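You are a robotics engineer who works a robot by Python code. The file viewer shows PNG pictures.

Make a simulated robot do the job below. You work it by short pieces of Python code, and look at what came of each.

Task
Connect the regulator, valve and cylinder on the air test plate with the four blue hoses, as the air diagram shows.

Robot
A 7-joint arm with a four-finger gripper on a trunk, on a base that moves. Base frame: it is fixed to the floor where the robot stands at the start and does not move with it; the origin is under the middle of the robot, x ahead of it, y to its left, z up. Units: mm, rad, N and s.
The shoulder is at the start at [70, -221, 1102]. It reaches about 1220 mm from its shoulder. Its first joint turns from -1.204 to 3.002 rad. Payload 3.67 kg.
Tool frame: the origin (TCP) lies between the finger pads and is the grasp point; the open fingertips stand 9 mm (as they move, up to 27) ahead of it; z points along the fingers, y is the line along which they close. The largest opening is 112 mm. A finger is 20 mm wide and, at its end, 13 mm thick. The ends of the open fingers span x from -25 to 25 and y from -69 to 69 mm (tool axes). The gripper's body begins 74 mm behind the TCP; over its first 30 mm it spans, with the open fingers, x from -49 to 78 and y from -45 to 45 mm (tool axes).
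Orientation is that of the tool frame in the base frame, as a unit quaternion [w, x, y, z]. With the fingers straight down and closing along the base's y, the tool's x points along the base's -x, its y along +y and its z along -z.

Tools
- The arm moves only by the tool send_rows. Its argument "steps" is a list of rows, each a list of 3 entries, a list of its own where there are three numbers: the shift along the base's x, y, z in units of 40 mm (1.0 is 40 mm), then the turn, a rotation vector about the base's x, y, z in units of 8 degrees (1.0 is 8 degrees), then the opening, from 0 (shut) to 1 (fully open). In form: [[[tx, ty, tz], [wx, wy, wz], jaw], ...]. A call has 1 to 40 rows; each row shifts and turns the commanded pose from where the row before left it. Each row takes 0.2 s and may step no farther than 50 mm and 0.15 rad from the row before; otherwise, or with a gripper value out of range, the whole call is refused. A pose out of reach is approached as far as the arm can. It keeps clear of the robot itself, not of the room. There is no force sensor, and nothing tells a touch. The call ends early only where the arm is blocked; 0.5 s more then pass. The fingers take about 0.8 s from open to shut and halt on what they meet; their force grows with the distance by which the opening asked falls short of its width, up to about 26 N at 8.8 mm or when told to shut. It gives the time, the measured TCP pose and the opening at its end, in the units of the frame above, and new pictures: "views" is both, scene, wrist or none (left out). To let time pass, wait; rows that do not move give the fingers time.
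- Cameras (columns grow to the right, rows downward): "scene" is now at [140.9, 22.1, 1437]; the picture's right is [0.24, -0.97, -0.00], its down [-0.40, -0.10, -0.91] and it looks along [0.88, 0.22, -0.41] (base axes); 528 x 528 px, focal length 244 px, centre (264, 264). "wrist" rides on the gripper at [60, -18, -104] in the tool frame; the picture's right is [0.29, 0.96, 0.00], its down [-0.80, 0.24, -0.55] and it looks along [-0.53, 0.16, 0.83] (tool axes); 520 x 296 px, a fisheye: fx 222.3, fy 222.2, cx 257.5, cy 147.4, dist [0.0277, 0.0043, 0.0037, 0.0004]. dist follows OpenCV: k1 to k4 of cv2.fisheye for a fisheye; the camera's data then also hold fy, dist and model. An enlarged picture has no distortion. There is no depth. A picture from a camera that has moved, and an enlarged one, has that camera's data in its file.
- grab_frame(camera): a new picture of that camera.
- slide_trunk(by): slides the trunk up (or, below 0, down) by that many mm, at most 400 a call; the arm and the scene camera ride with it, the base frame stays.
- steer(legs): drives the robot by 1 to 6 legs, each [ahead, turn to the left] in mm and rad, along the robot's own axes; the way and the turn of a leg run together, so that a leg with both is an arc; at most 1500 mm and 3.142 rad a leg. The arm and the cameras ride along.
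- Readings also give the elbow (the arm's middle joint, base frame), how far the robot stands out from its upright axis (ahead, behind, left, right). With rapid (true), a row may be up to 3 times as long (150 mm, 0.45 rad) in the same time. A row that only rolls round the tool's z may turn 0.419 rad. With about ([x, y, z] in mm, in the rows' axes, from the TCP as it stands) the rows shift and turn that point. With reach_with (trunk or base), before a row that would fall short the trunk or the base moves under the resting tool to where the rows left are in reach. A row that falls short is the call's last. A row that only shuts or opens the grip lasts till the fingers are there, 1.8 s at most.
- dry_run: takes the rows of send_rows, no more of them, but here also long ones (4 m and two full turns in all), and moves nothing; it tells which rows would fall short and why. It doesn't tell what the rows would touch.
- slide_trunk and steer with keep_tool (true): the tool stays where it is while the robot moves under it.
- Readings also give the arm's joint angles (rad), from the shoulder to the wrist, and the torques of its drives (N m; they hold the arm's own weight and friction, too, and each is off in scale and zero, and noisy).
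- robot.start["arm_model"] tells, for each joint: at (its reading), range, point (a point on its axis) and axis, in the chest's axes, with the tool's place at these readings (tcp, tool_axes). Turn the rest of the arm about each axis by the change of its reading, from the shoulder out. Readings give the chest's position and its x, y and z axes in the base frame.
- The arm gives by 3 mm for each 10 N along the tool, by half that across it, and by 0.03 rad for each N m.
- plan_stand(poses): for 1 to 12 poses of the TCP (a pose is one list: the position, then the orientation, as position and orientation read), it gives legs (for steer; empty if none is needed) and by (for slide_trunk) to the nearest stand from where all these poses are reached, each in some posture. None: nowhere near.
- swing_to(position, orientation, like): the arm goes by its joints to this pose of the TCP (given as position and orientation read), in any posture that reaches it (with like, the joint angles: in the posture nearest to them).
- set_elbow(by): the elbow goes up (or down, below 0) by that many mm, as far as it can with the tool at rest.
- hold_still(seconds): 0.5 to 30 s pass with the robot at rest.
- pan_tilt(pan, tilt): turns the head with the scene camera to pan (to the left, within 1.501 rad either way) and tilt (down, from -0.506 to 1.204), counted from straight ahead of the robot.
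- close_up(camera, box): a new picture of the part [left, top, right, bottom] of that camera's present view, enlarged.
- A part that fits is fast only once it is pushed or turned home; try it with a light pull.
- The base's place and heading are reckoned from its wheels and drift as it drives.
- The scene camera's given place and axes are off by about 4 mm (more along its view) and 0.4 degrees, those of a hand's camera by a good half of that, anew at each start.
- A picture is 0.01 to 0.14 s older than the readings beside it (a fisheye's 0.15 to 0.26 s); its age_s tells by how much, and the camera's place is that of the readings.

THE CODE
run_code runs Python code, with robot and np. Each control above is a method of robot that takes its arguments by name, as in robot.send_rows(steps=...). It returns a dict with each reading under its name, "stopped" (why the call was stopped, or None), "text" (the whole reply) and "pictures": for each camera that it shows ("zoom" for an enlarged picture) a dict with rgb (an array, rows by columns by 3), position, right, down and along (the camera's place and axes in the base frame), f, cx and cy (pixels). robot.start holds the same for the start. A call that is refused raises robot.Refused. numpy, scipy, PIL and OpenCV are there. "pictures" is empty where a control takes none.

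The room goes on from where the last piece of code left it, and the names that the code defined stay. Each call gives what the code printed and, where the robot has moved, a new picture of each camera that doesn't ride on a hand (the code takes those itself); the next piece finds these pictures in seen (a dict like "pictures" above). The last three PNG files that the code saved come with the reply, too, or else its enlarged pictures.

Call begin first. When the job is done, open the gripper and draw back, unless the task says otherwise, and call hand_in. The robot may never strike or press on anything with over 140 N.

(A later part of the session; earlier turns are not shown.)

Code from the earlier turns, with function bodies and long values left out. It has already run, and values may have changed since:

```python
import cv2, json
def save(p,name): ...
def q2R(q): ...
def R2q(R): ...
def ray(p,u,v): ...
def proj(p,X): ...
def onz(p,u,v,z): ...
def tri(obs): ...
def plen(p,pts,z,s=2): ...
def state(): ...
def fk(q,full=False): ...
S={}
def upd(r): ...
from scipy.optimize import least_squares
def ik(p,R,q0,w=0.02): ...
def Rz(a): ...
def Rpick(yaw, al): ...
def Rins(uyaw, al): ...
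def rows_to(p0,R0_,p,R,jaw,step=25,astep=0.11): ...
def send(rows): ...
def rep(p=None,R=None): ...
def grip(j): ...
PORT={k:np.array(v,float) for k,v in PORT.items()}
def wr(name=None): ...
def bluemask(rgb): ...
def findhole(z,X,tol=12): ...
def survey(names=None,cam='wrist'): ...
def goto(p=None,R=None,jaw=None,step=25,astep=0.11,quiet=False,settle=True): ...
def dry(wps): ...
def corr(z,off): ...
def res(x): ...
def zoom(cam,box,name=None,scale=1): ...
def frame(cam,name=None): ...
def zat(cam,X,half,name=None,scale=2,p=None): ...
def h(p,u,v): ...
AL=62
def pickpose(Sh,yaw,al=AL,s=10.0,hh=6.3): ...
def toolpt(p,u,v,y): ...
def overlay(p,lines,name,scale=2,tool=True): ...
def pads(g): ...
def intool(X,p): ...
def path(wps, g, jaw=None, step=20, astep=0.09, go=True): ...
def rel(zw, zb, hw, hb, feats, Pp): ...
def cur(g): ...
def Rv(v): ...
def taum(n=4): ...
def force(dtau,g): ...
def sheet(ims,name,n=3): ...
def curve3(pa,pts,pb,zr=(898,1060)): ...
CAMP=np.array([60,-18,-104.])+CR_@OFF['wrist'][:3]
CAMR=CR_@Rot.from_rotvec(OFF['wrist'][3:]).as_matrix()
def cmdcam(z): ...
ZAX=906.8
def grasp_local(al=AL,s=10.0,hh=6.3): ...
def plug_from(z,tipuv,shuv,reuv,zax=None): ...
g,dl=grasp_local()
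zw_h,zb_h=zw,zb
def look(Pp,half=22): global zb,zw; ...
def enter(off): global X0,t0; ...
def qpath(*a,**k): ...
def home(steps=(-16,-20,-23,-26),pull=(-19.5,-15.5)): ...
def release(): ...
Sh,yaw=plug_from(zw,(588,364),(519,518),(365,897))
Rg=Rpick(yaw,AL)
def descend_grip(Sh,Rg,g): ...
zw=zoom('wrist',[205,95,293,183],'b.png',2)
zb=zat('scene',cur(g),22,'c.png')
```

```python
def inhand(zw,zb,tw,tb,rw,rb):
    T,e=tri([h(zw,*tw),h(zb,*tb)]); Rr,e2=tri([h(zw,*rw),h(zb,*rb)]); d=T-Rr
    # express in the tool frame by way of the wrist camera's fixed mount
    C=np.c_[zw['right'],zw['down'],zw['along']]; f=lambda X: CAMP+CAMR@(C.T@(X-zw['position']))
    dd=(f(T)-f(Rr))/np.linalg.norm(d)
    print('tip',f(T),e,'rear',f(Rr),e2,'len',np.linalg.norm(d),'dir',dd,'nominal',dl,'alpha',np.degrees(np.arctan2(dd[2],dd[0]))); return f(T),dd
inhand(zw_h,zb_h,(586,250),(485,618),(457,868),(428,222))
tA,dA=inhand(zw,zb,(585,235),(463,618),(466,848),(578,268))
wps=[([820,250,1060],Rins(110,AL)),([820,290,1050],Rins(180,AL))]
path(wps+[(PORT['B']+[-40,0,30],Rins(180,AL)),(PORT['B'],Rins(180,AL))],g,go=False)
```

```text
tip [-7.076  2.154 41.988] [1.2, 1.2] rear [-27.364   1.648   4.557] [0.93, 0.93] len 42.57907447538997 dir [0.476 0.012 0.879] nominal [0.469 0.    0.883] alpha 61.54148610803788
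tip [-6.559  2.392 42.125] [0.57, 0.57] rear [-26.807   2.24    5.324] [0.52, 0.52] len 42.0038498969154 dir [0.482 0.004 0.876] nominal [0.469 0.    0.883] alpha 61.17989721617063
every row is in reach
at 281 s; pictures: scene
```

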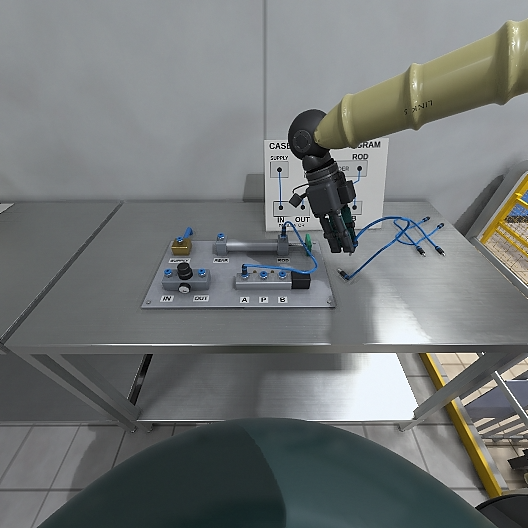

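```python
gt=tA.copy(); Ri=Rins(180,61.5); Pp=PORT['B']
path([([820,240,1050],Rins(110,AL)),([810,260,1045],Ri)],gt)
zc=zoom('scene',[240,150,460,370],'a.png',2)
path([([815,372,1020],Ri),([825,372,965],Ri)],gt,step=12)
zc=zoom('scene',[240,150,460,370],'c.png',2); w=frame('wrist','b.png')
```

```text
p [ 787.5  257.8 1079.5] gap 13.9 q [ 2.498  0.925  1.079  2.512  1.611  1.285 -1.628] trunk 1102.2 err [3.364 0.192 0.609] [-0.056  0.011  0.222]
elbow [564.5, -200.1, 1362.6] tau [ 19.28 -14.58  13.58  -6.98  -0.68  -0.17   0.23]
p [798.3 369.9 999.9] gap 13.9 q [ 2.332  0.592  1.073  2.48   1.421  1.185 -1.276] trunk 1101.8 err [-0.836  0.292  1.009] [ 0.333 -0.462  0.085]
elbow [686.4, -67.8, 1398.8] tau [22.76 -3.07 14.13 -3.88 -0.67  0.02  0.14]
at 290 s; pictures: scene, a.png, c.png, b.png
```

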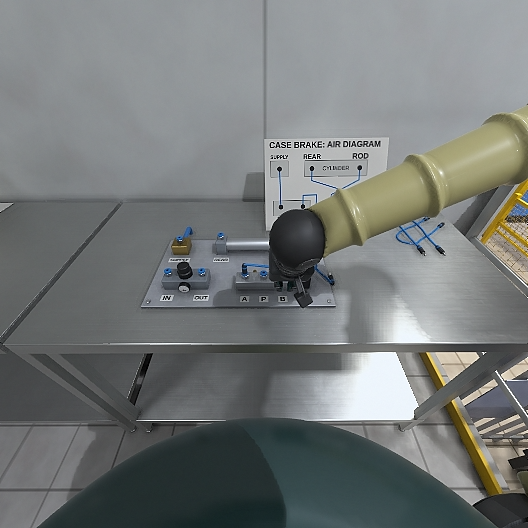

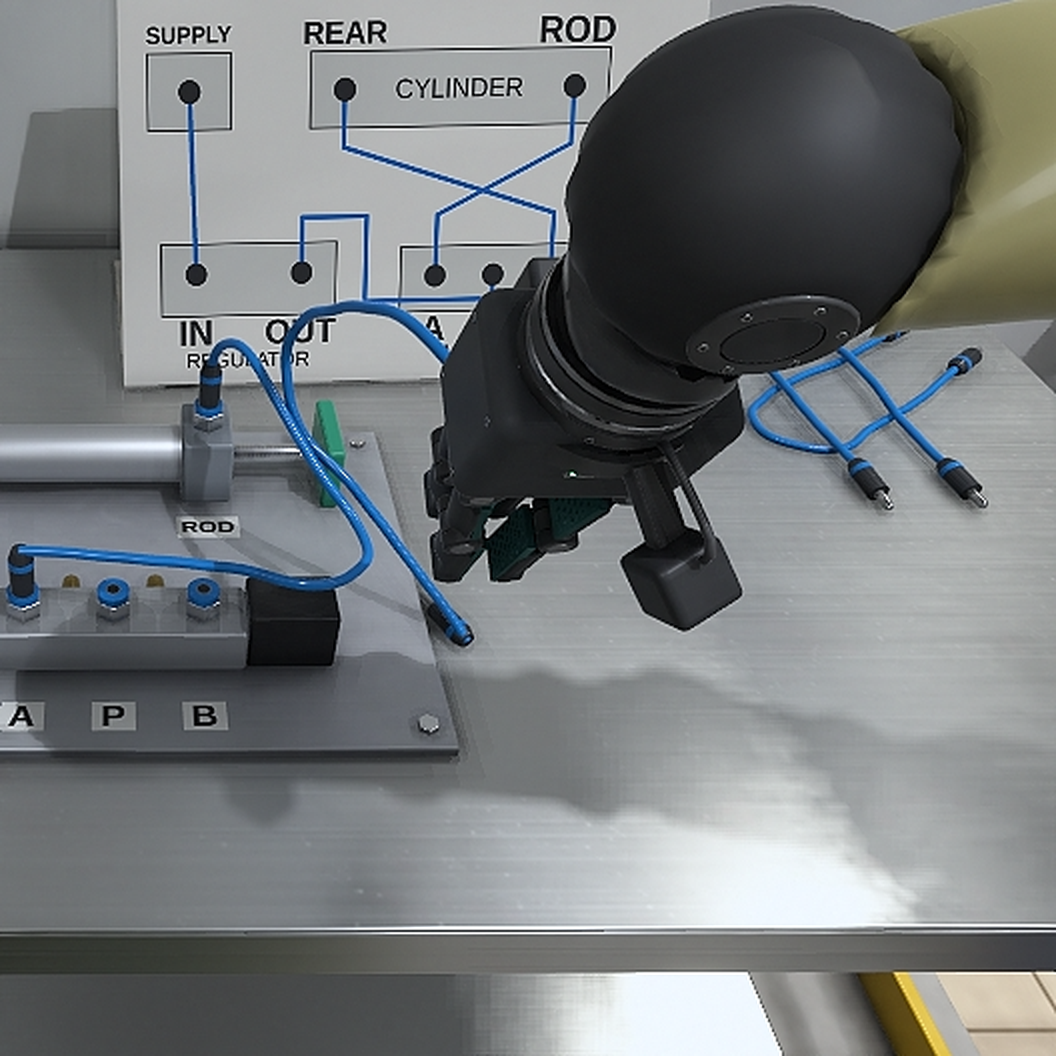

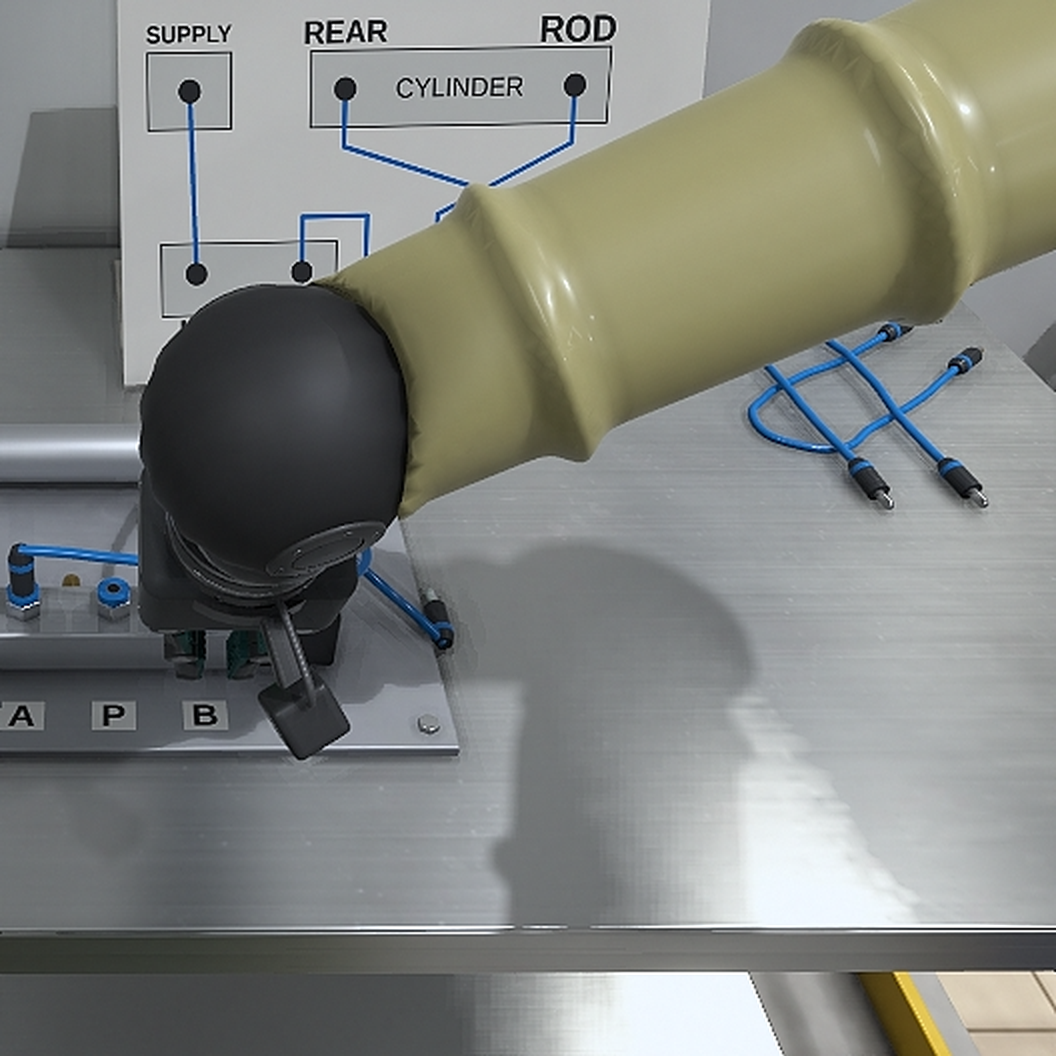

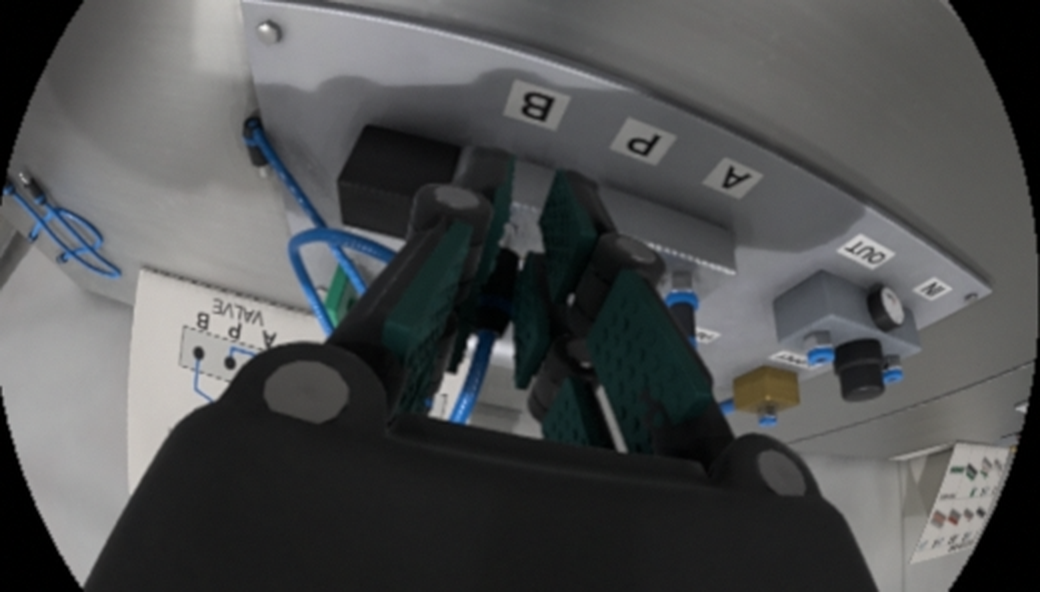

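```python
ww=zoom('wrist',[110,50,240,180],'b.png',2)
path([([800,400,1060],Rins(120,AL))],gt,step=12)
zc=zoom('scene',[220,150,400,330],'a.png',2); w=frame('wrist','c.png')
```

```text
p [ 784.   421.1 1094.2] gap 13.9 q [ 2.47   0.291  1.15   2.169  2.032  1.51  -0.52 ] trunk 1100.8 err [-1.144  0.154  0.085] [-0.094 -0.146  0.017]
elbow [675.3, 80.8, 1490.7] tau [24.48  6.97 13.71 -6.47 -0.44  0.33  0.11]
at 294 s; pictures: scene, b.png, a.png, c.png
```

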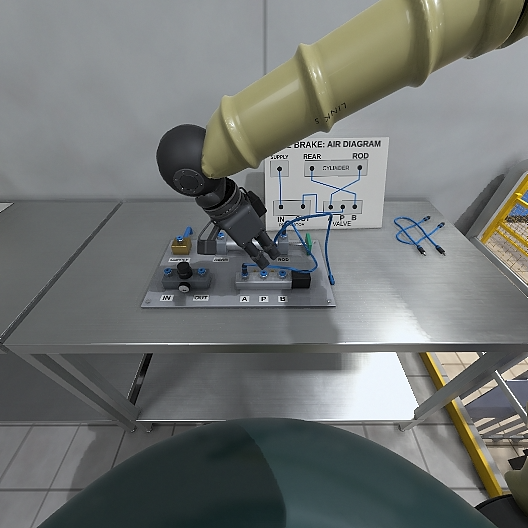

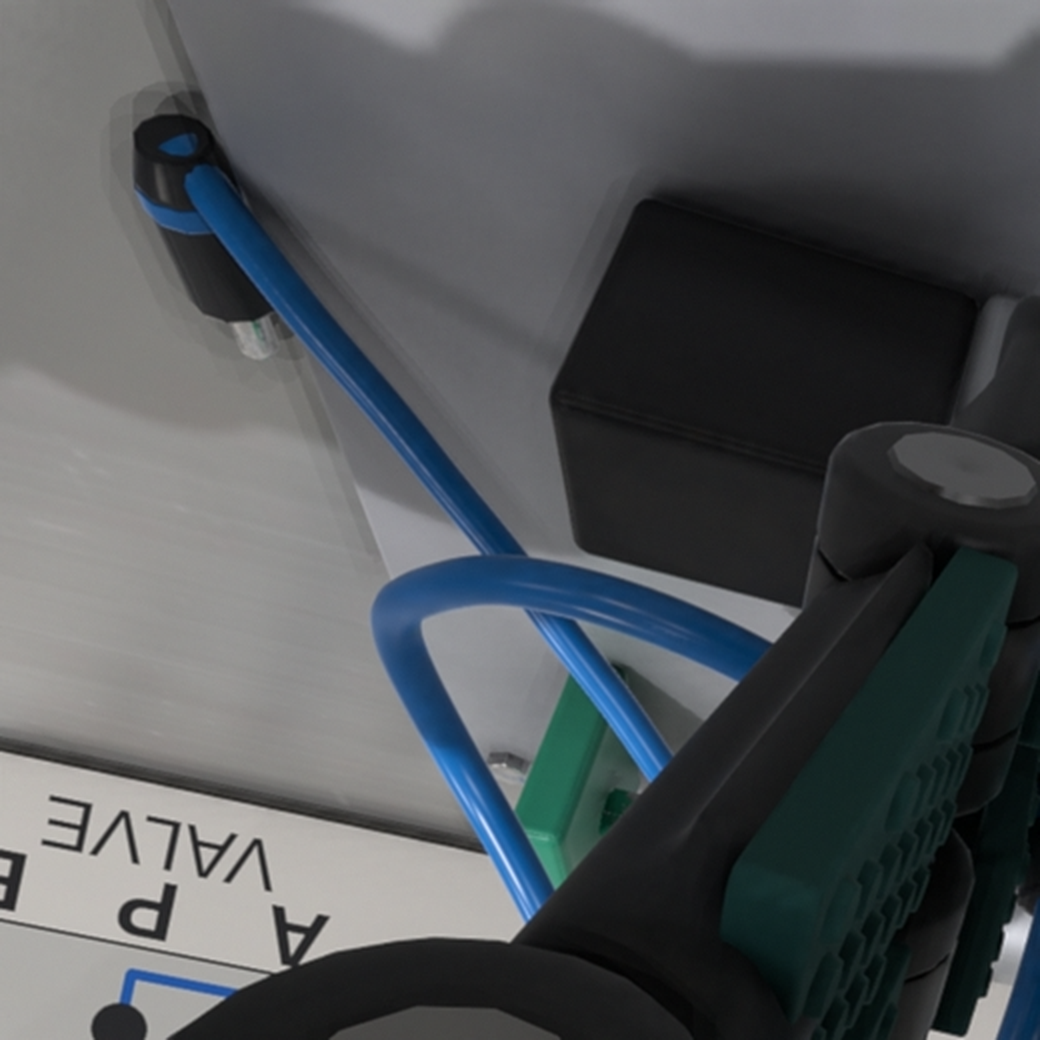

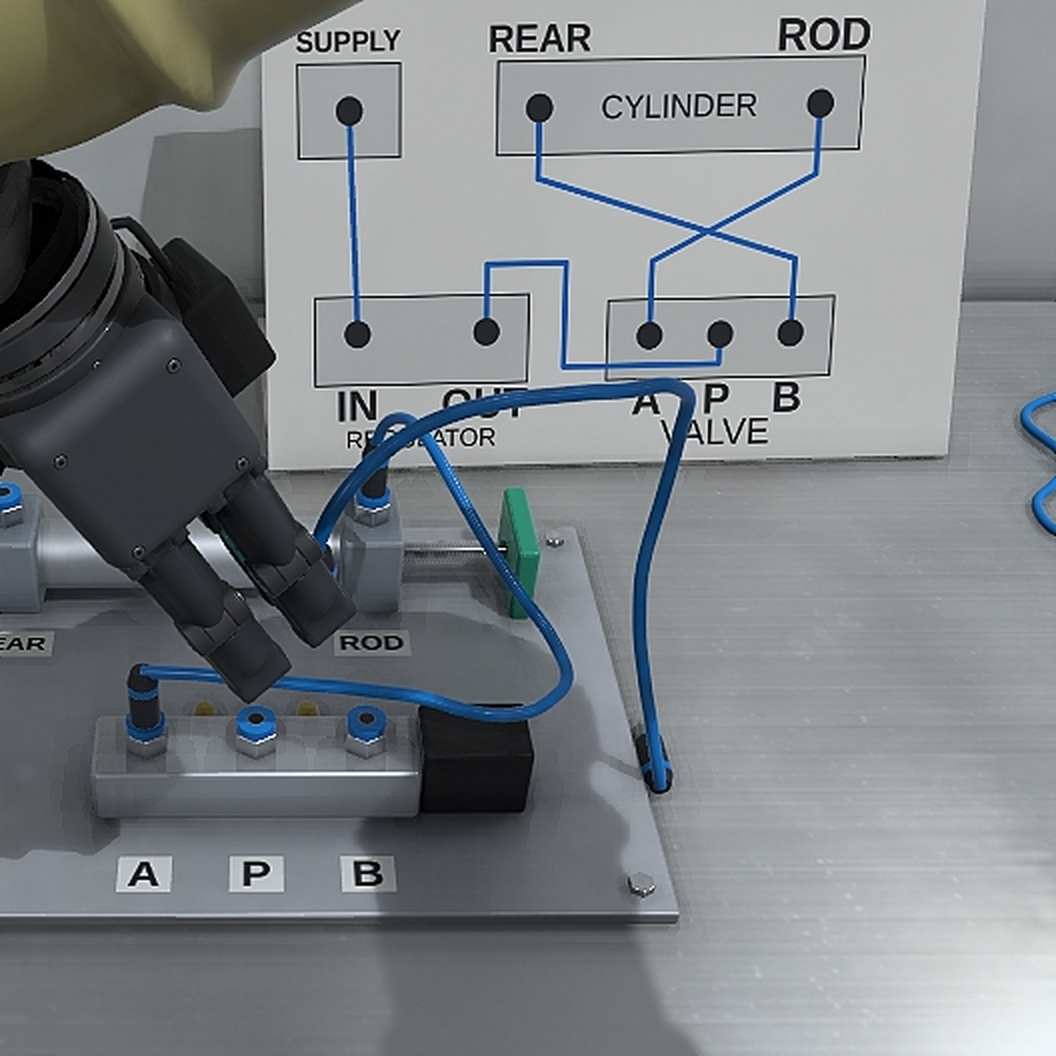

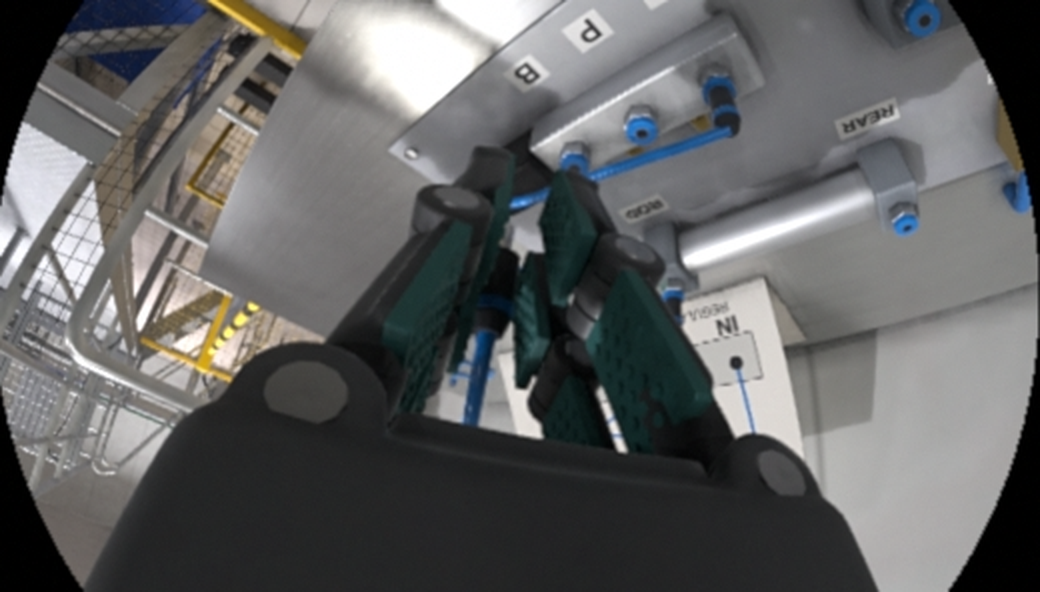

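```python
path([([820,330,1150],Rins(100,AL)),([860,230,1230],Rins(90,AL))],gt,step=12)
upd(robot.hold_still(seconds=1.0))
zc=zoom('scene',[240,100,460,320],'a.png',2); w=frame('wrist','c.png')
```

```text
p [ 858.3  254.9 1263.9] gap 13.9 q [ 2.637  0.52   0.991  1.892  2.175  1.854 -0.565] trunk 1100.8 err [ 0.692 -0.668 -0.215] [-0.584  0.079 -0.02 ]
elbow [589.3, -36.8, 1501.4] tau [23.47 -5.87 13.95 -8.77 -0.14  0.44  0.08]
at 301 s; pictures: scene, a.png, c.png
```

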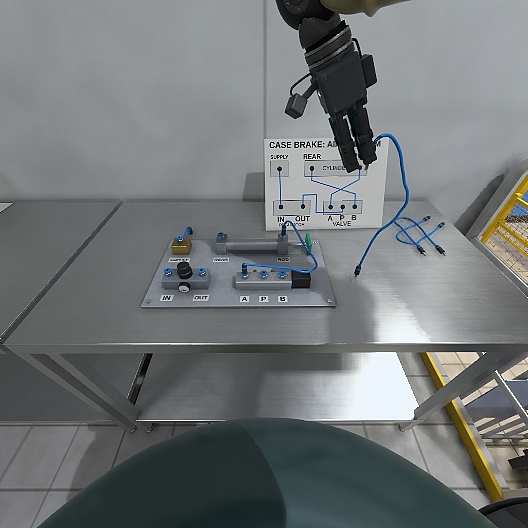

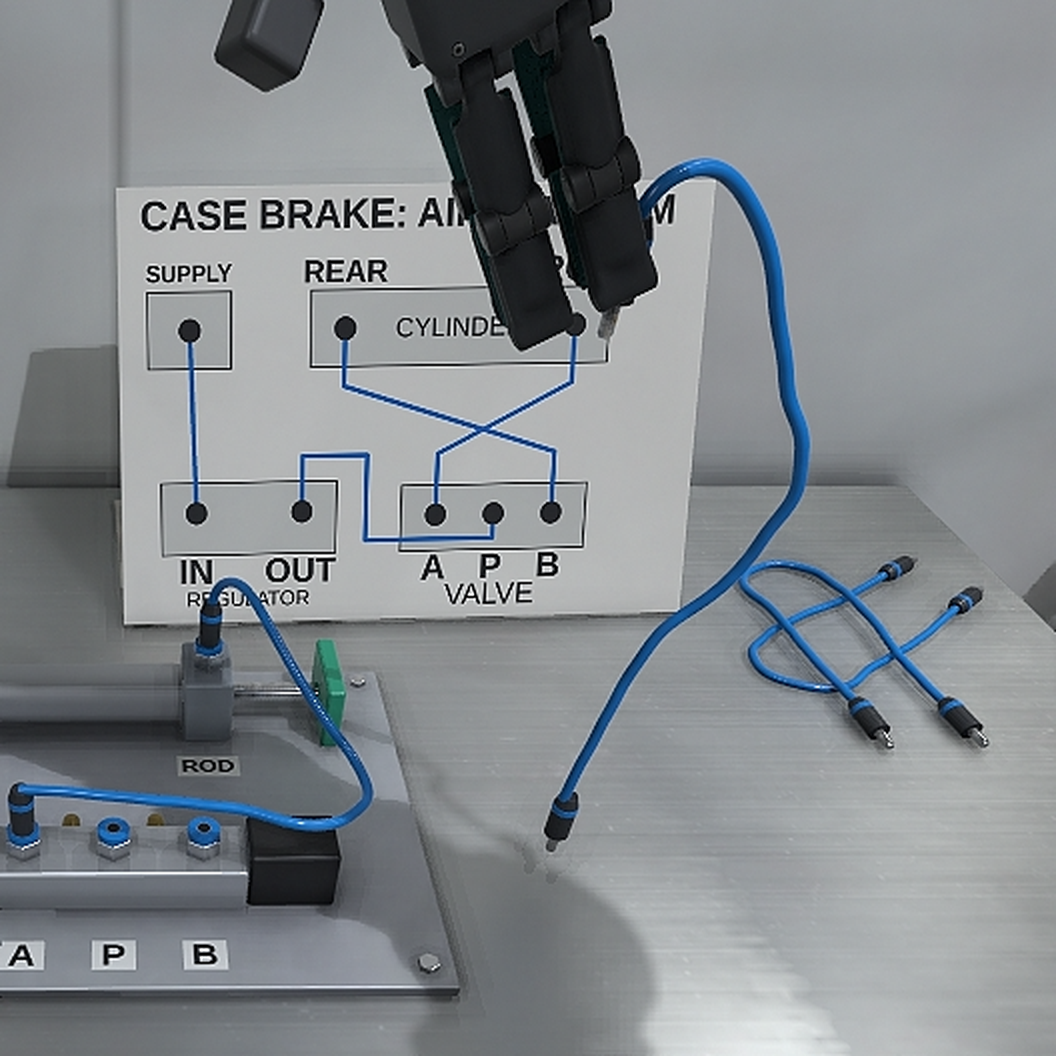

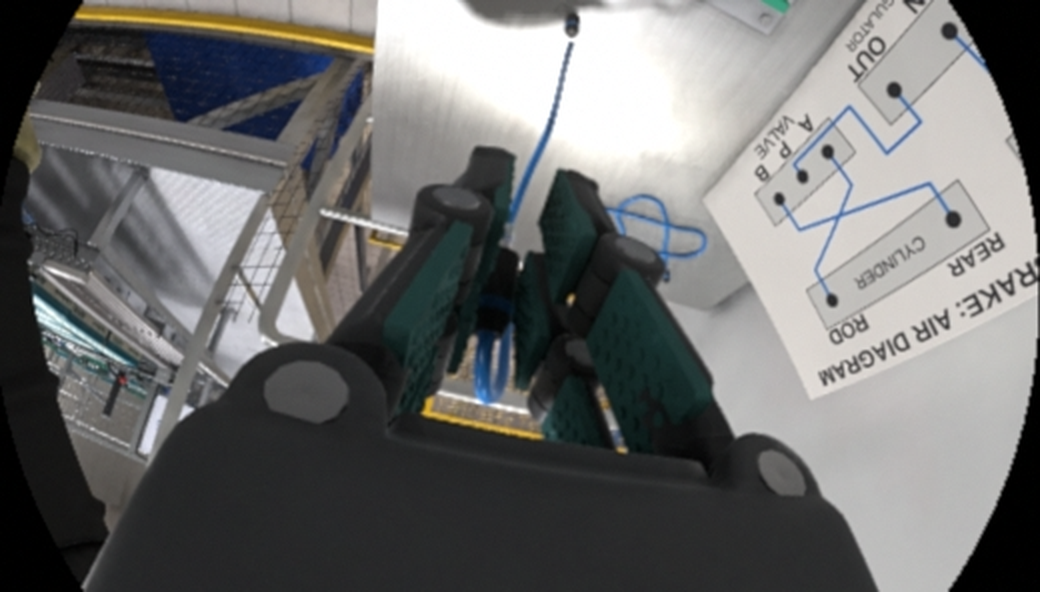

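```python
path([([960,100,1235],Rins(110,AL))],gt,step=12); upd(robot.hold_still(seconds=1.0))
path([([960,110,1205],Rins(110,AL)),([925,200,1150],Rins(115,AL)),([860,320,1080],Rins(130,AL))],gt,step=10)
zc=zoom('scene',[240,150,460,370],'a.png',2)
path([([820,372,1020],Rins(160,AL)),([825,372,975],Ri)],gt,step=10)
zc=zoom('scene',[240,150,460,370],'c.png',2); w=frame('wrist','b.png')
```

```text
p [ 950.1  123.7 1269.8] gap 13.9 q [ 2.585  0.719  0.965  1.813  1.85   1.81  -1.11 ] trunk 1100.3 err [1.093 0.493 0.685] [-0.501 -0.061 -0.032]
elbow [581.2, -120.5, 1439.6] tau [ 25.76 -15.1   16.52  -7.2   -0.64   0.34   0.2 ]
p [ 842.4  337.4 1115.1] gap 13.9 q [ 2.464  0.499  1.101  2.189  1.868  1.534 -0.822] trunk 1100.3 err [ 0.667 -0.648  0.985] [-0.324 -0.228 -0.071]
elbow [652.8, -23.3, 1459.9] tau [23.59 -1.34 14.77 -7.82 -0.44  0.5   0.1 ]
p [ 798.9  368.8 1007.5] gap 13.9 q [ 2.306  0.613  1.124  2.473  1.443  1.23  -1.302] trunk 1101.0 err [-0.236 -0.808 -1.391] [ 0.111 -0.212  0.028]
elbow [687.3, -74.3, 1387.7] tau [23.92 -4.37 14.67 -4.87 -0.56 -0.08  0.16]
at 319 s; pictures: scene, a.png, c.png, b.png
```

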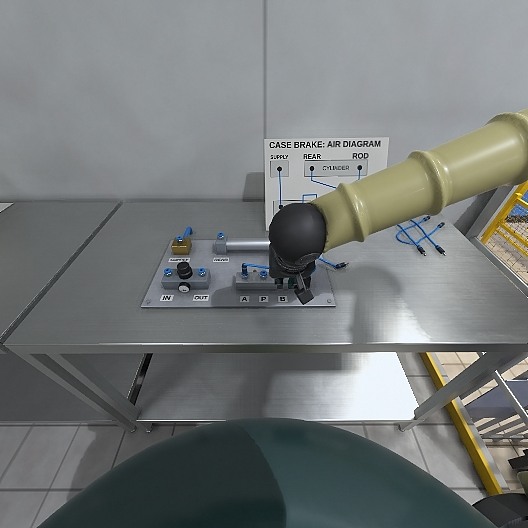

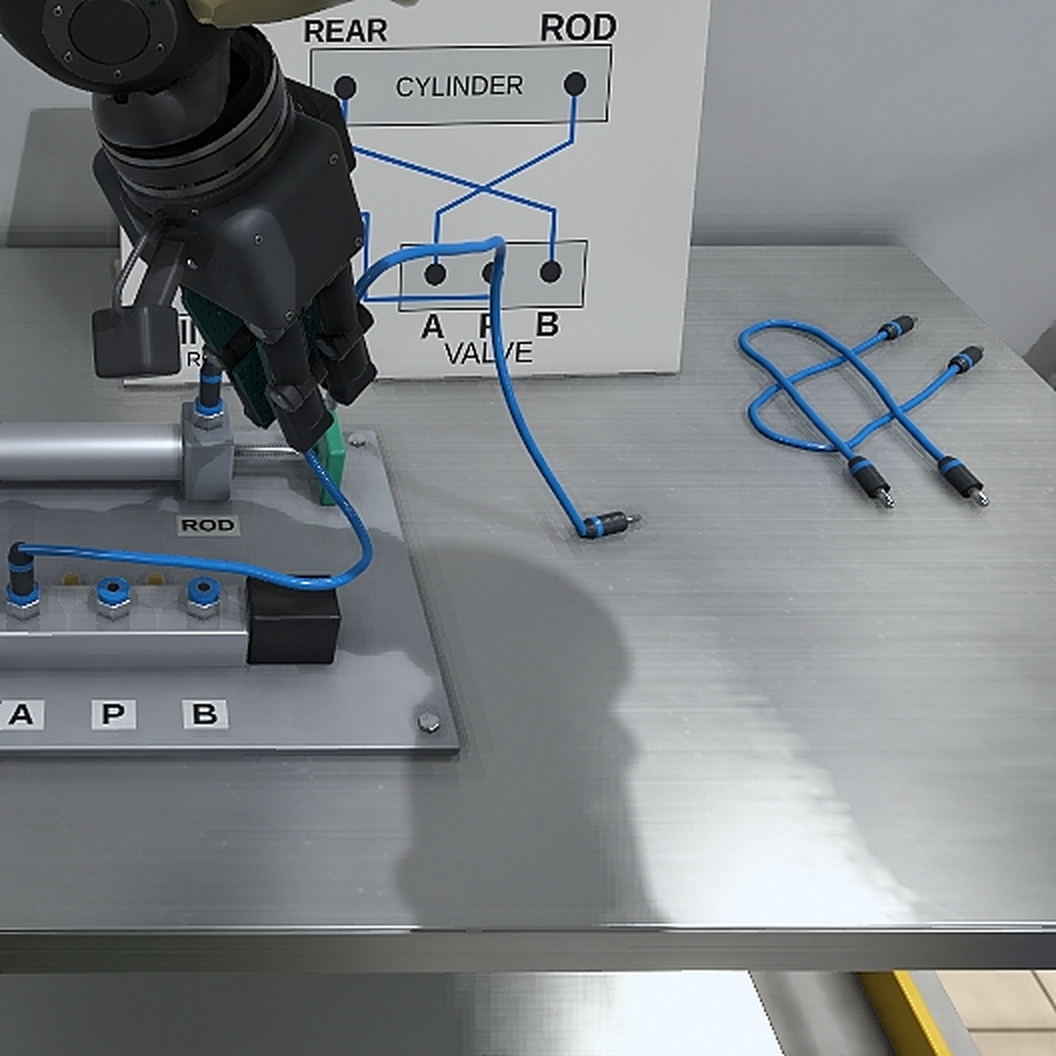

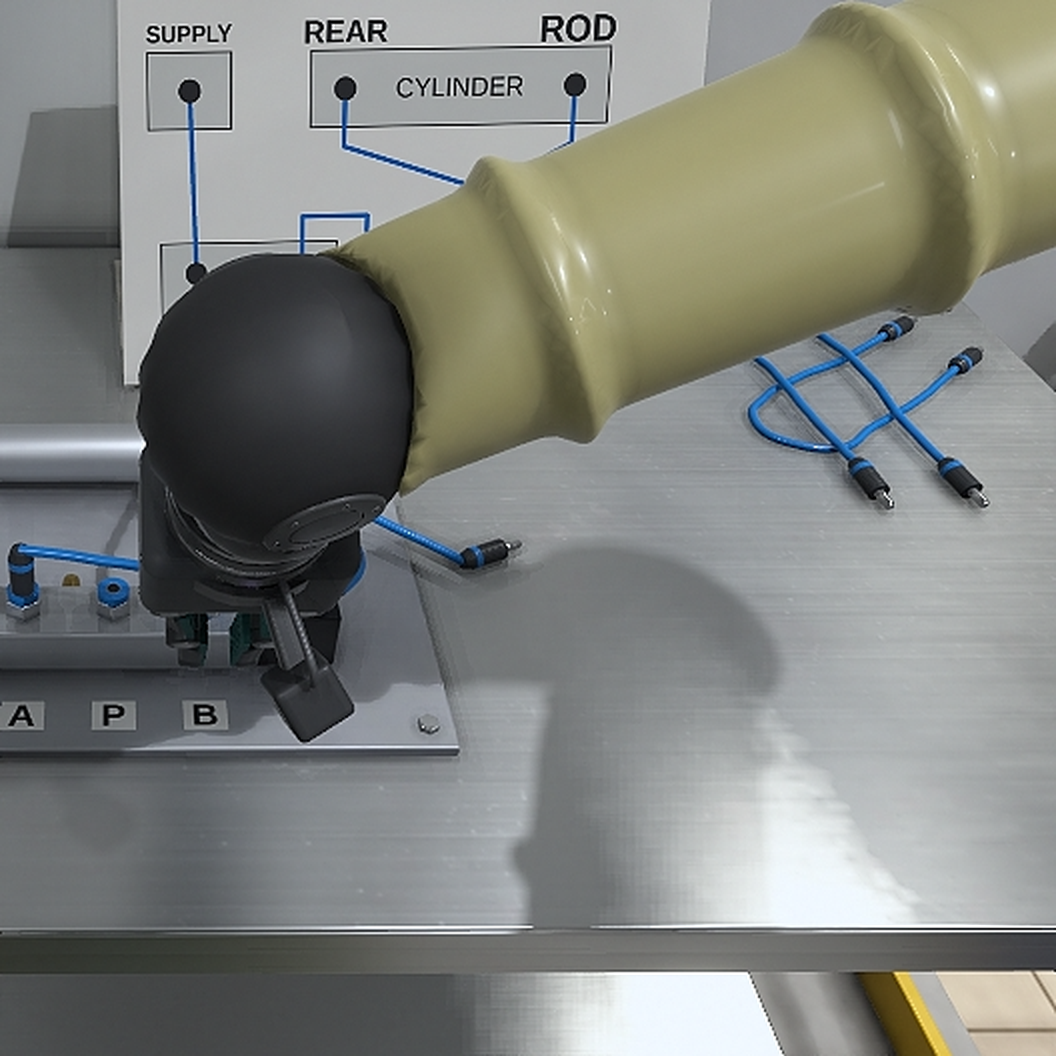

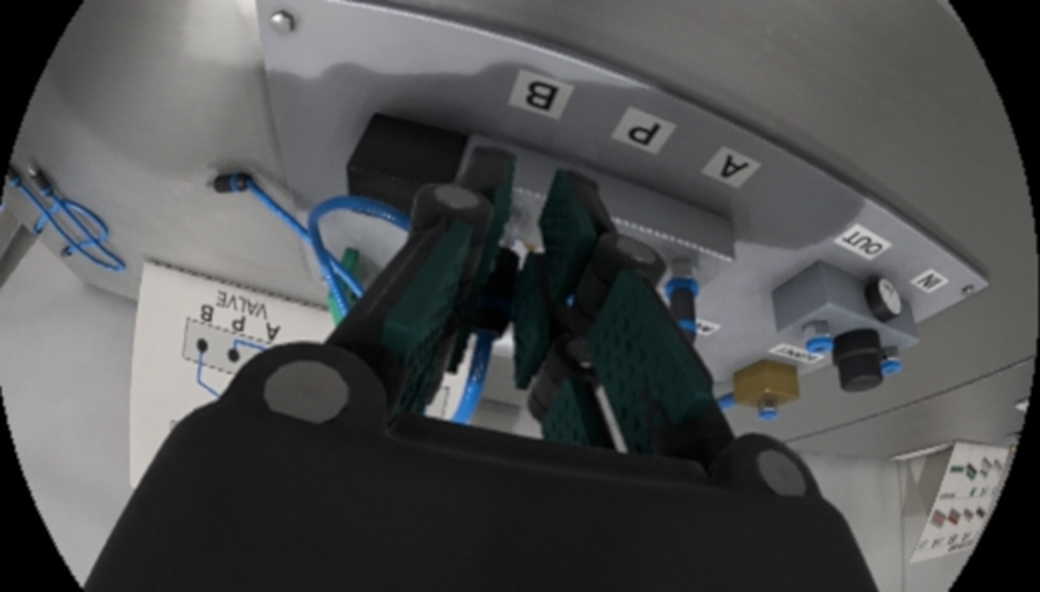

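```python
path([([825,372,964],Ri),(Pp+[0,0,10.5],Ri)],gt,step=4)
w=frame('wrist','a.png'); zw=zoom('wrist',[205,80,293,168],'b.png',2)
ims=[]; zs={}
for n in ('P','OUT','IN','SUP','REAR'):
    z=zat('wrist',PORT[n],22,p=w); zs[n]=z; im=z['rgb'].copy(); u,v=proj(z,PORT[n]); cv2.drawMarker(im,(int(u),int(v)),(255,0,0),cv2.MARKER_CROSS,12,1); ims.append(im); print(n,findhole(z,PORT[n]),u,v)
sheet(ims,'c.png')
```

```text
p [839.6 369.4 998.3] gap 13.9 q [ 2.276  0.604  1.084  2.396  1.41   1.201 -1.36 ] trunk 1101.0 err [-1.549  0.107  0.364] [ 0.111 -0.212  0.028]
elbow [695.7, -72.0, 1378.5] tau [25.71 -3.22 16.32 -4.5  -0.88  0.03  0.28]
P None 251.36369016789126 266.50342286468947
OUT (array([236.956, 252.109]), array([8.351, 8.514])) 231.10252322201495 246.61741200474052
IN None 223.26428695522168 242.91092312911047
SUP (array([235.984, 245.984]), array([8.446, 8.956])) 233.56251870546998 241.20772985778206
REAR None 244.00942410935045 246.2544298043381
at 322 s; pictures: scene, a.png, b.png, c.png
```

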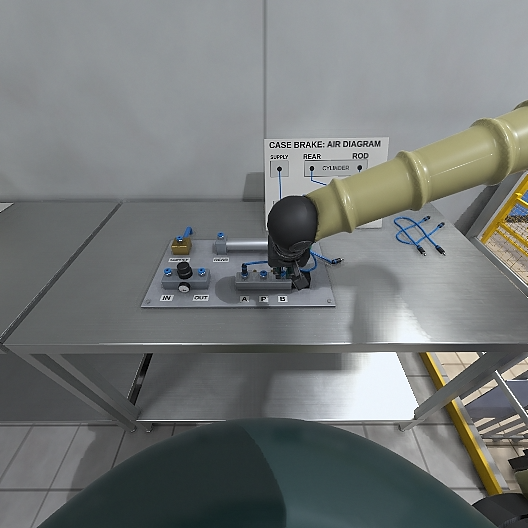

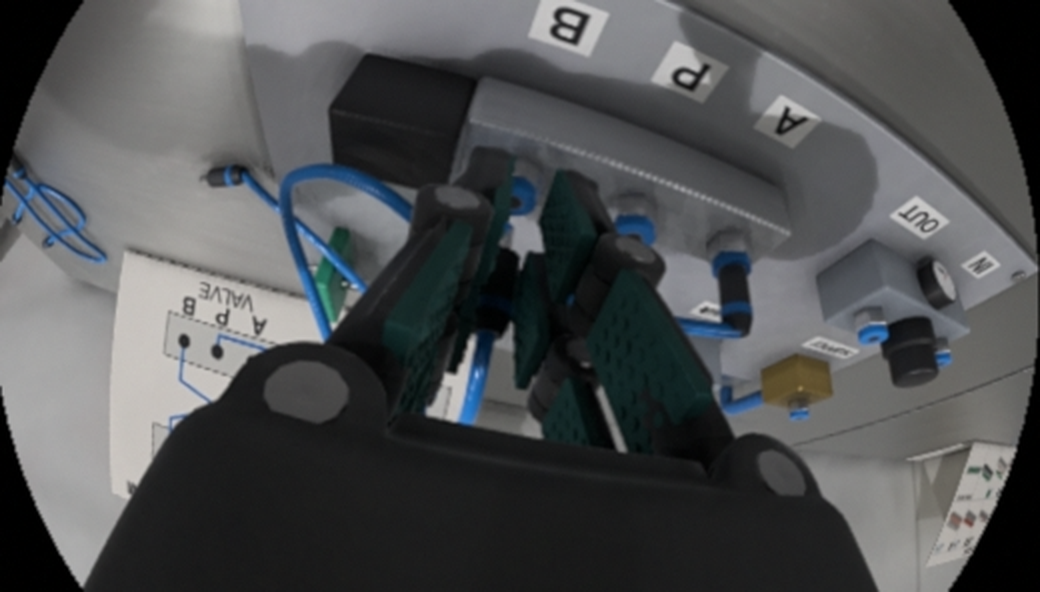

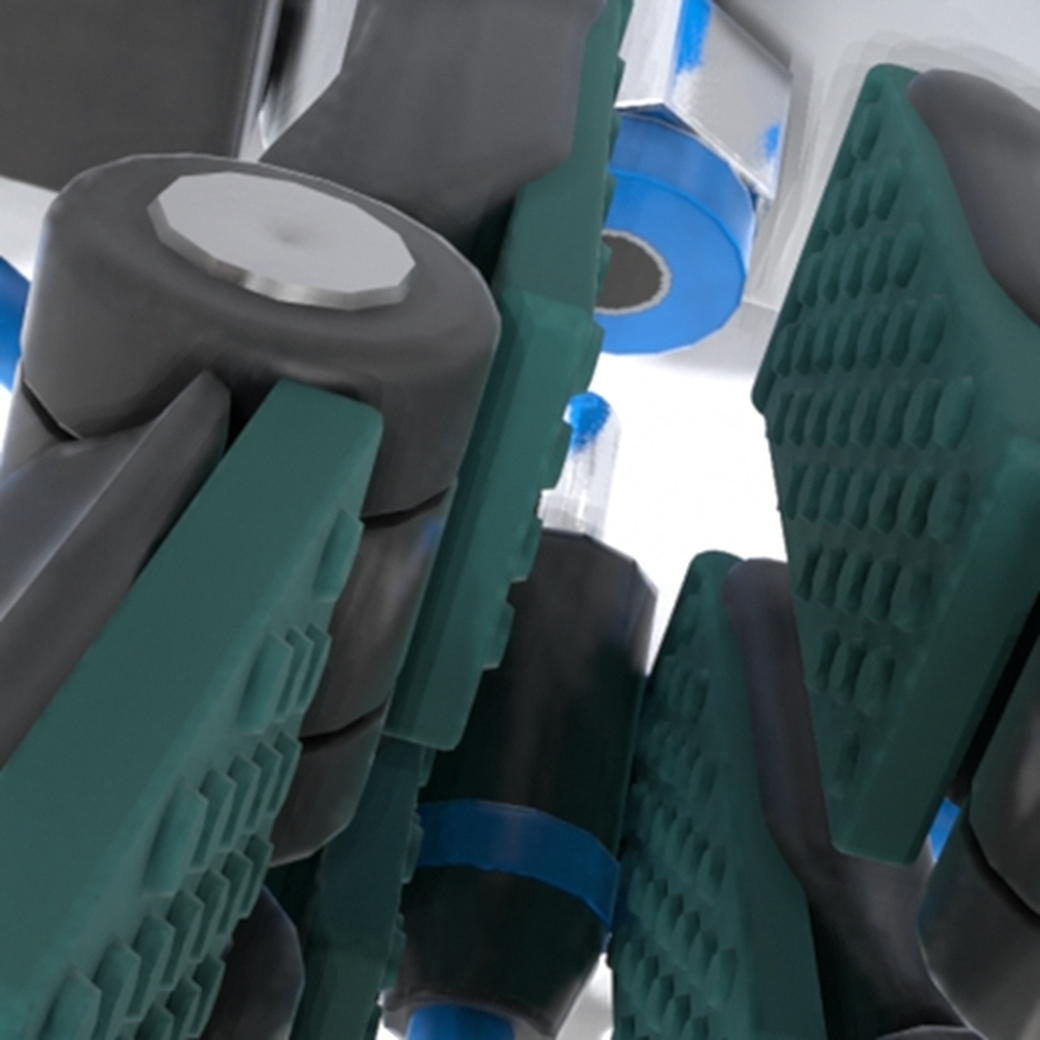

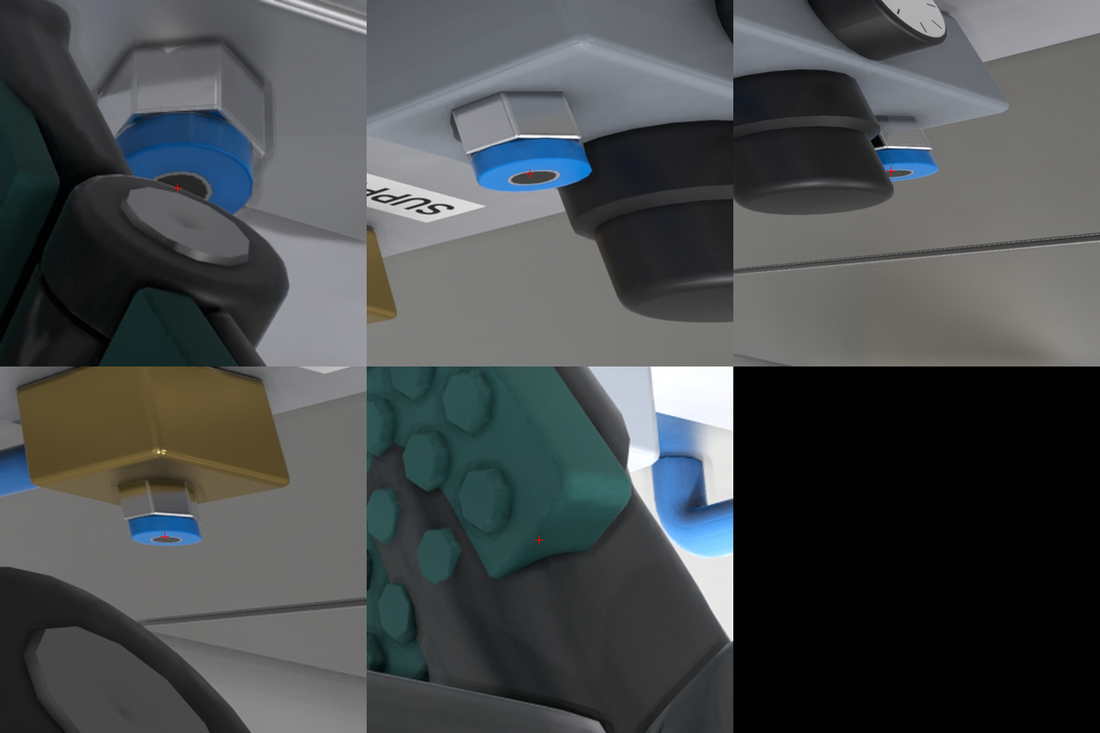

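```python
def pnp(obs,Pp):
    # obs: (picture, u, v, point) in native pixels; returns the tip's offset from Pp
    def f(x):
        out=[]
        for z,u,v,X in obs:
            o,d=ray(corr(z,x),u,v); vv=X-o; out+=list(np.cross(vv,d)/(0.15 if X is Pp else 0.4))
        return np.r_[out,x[:3]/2.5,x[3:]/0.003]
    s=least_squares(f,np.zeros(6),x_scale=[1,1,1,.003,.003,.003]); z=corr(obs[0][0],s.x)
    C=np.c_[z['right'],z['down'],z['along']]; T=z['position']+C@(CAMR.T@(gt-CAMP))
    print('cam corr',s.x[:3],np.degrees(s.x[3:]),'res',np.abs(s.fun).max().round(2),'tip - hole',T-Pp,'plug dir',C@CAMR.T@dA); return T-Pp
off=pnp([(zw,616/2,272/2,Pp),(zs['P'],257,274,PORT['P']),(zs['OUT'],236.96,252.1,PORT['OUT']),(zs['SUP'],236,246,PORT['SUP'])],Pp)
z=cmdcam(zw); print(proj(z,S['pc']+S['Rc']@gt)*2)
qpath([(cur(gt)-off+[0,0,6],Ri)],gt,step=2)
zw=zoom('wrist',[205,80,293,168],'b.png',2)
```

```text
cam corr [-0.352 -0.532  0.644] [ 0.016  0.018 -0.051] res 0.3 tip - hole [-0.027 -0.495 11.562] plug dir [ 0.     0.001 -1.   ]
[581.705 410.678]
at 323 s; pictures: scene, b.png
```

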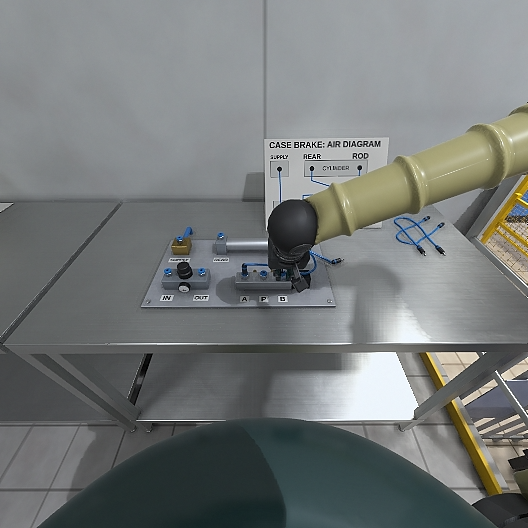

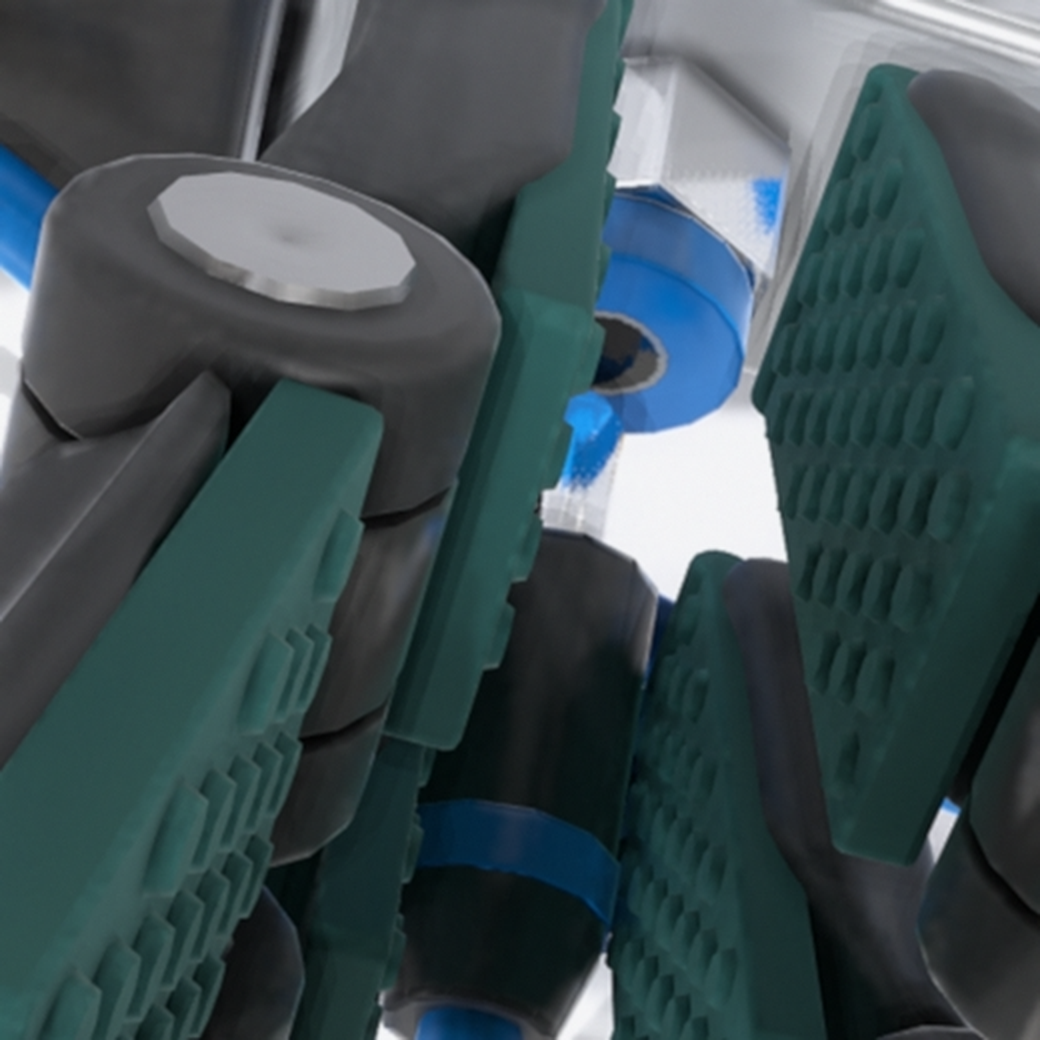

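```python
ww=zoom('wrist',[130,60,390,200],'b.png',2); zc=zoom('scene',[235,230,335,310],'a.png',2)
print(ww['rgb'].shape,zc['rgb'].shape)
```

```text
(520, 520, 3) (528, 528, 3)
at 323 s; pictures: b.png, a.png
```

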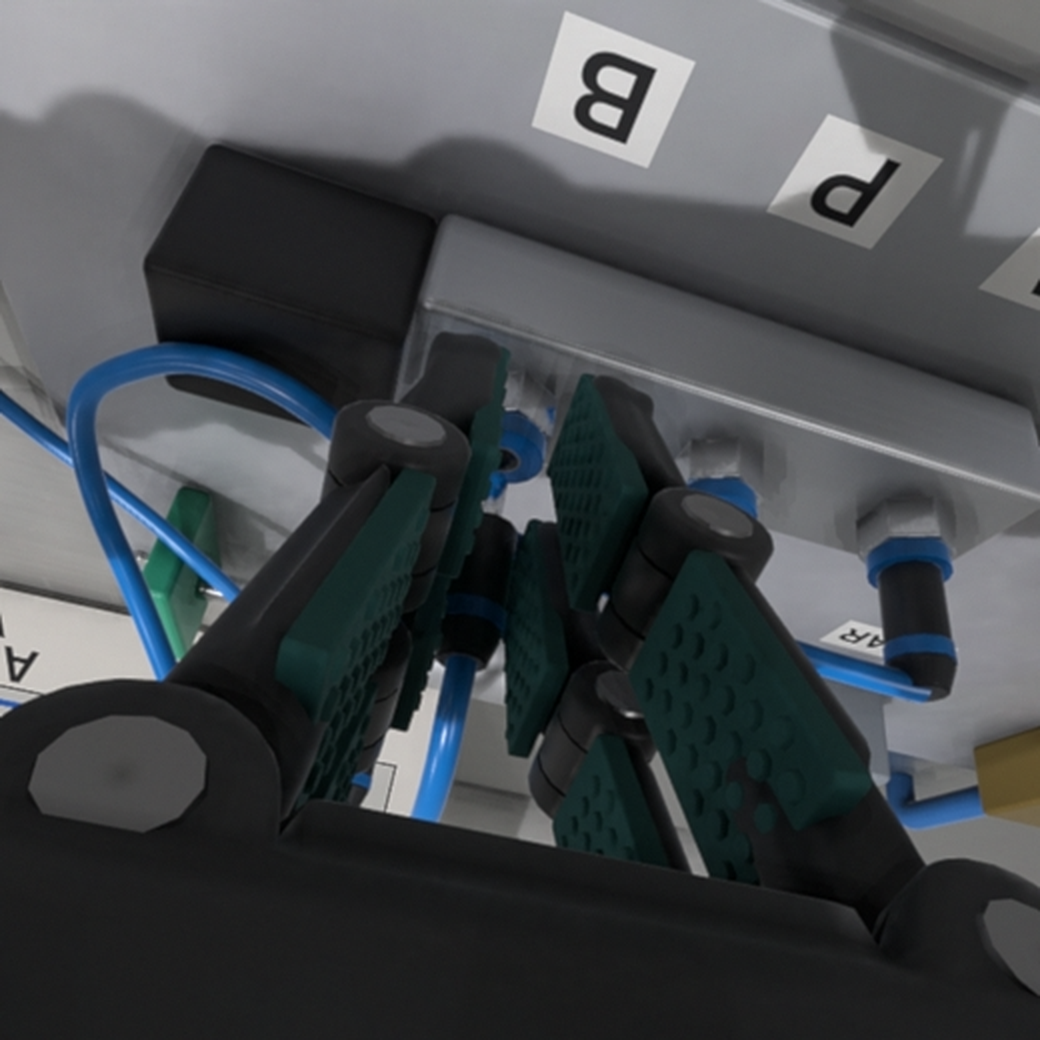

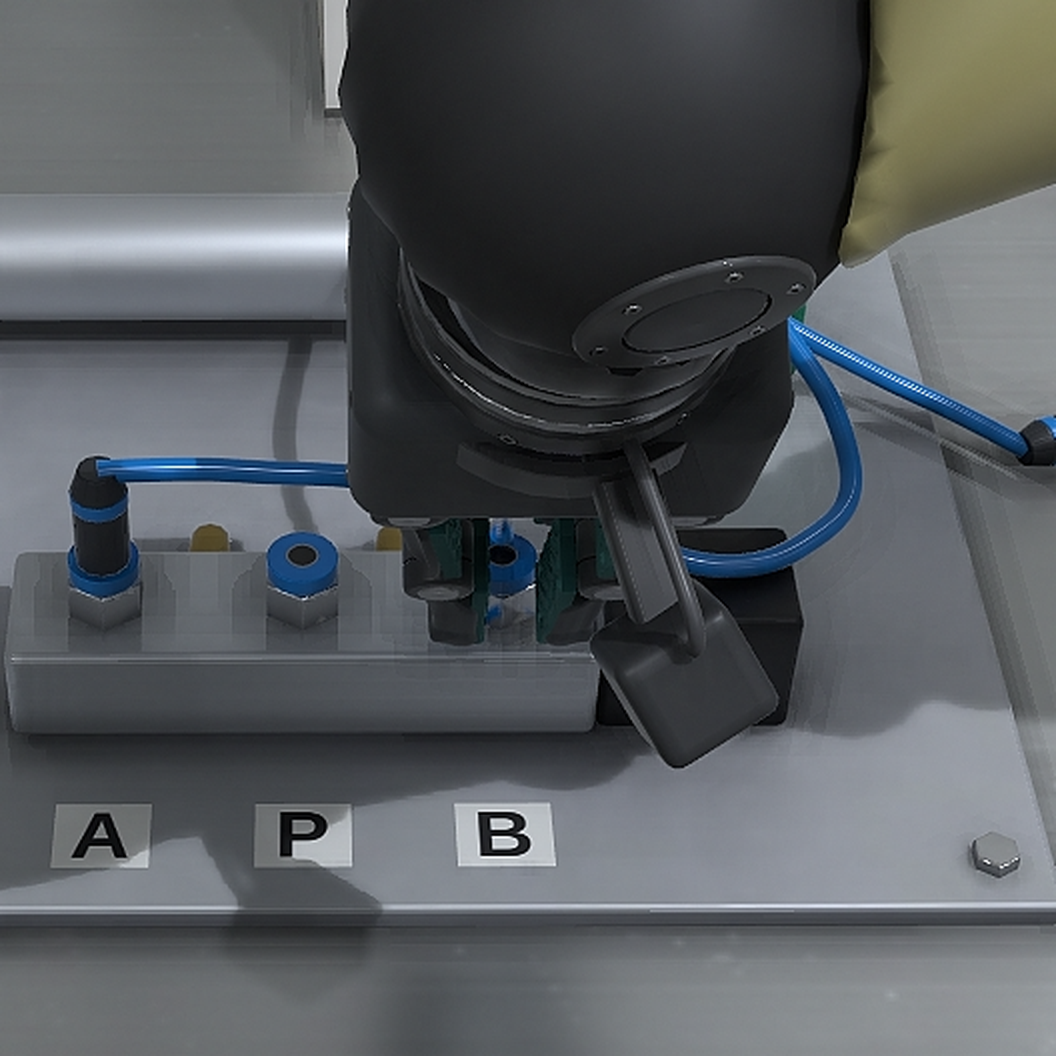

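```python
XB=cur(gt)+[0,1.0,0]   # tip feature 6 mm above hole
qpath([(XB+[-38,0,0],Ri),(XB+[-38,0,-15],Ri),(XB+[-16,0,-15],Ri),(XB+[-16,0,-2],Ri),(XB+[0,0,-2],Ri)],gt,step=3); rep()
zw=zoom('wrist',[205,80,293,168],'b.png',2); zb=zat('scene',Pp+[0,0,10],22,'c.png'); ww=zoom('wrist',[130,60,390,200],'a.png',2)
```

```text
p [840.8 370.8 989.3] gap 13.9 q [ 2.262  0.599  1.077  2.396  1.388  1.197 -1.346] trunk 1100.9
at 331 s; pictures: scene, b.png, c.png, a.png
```

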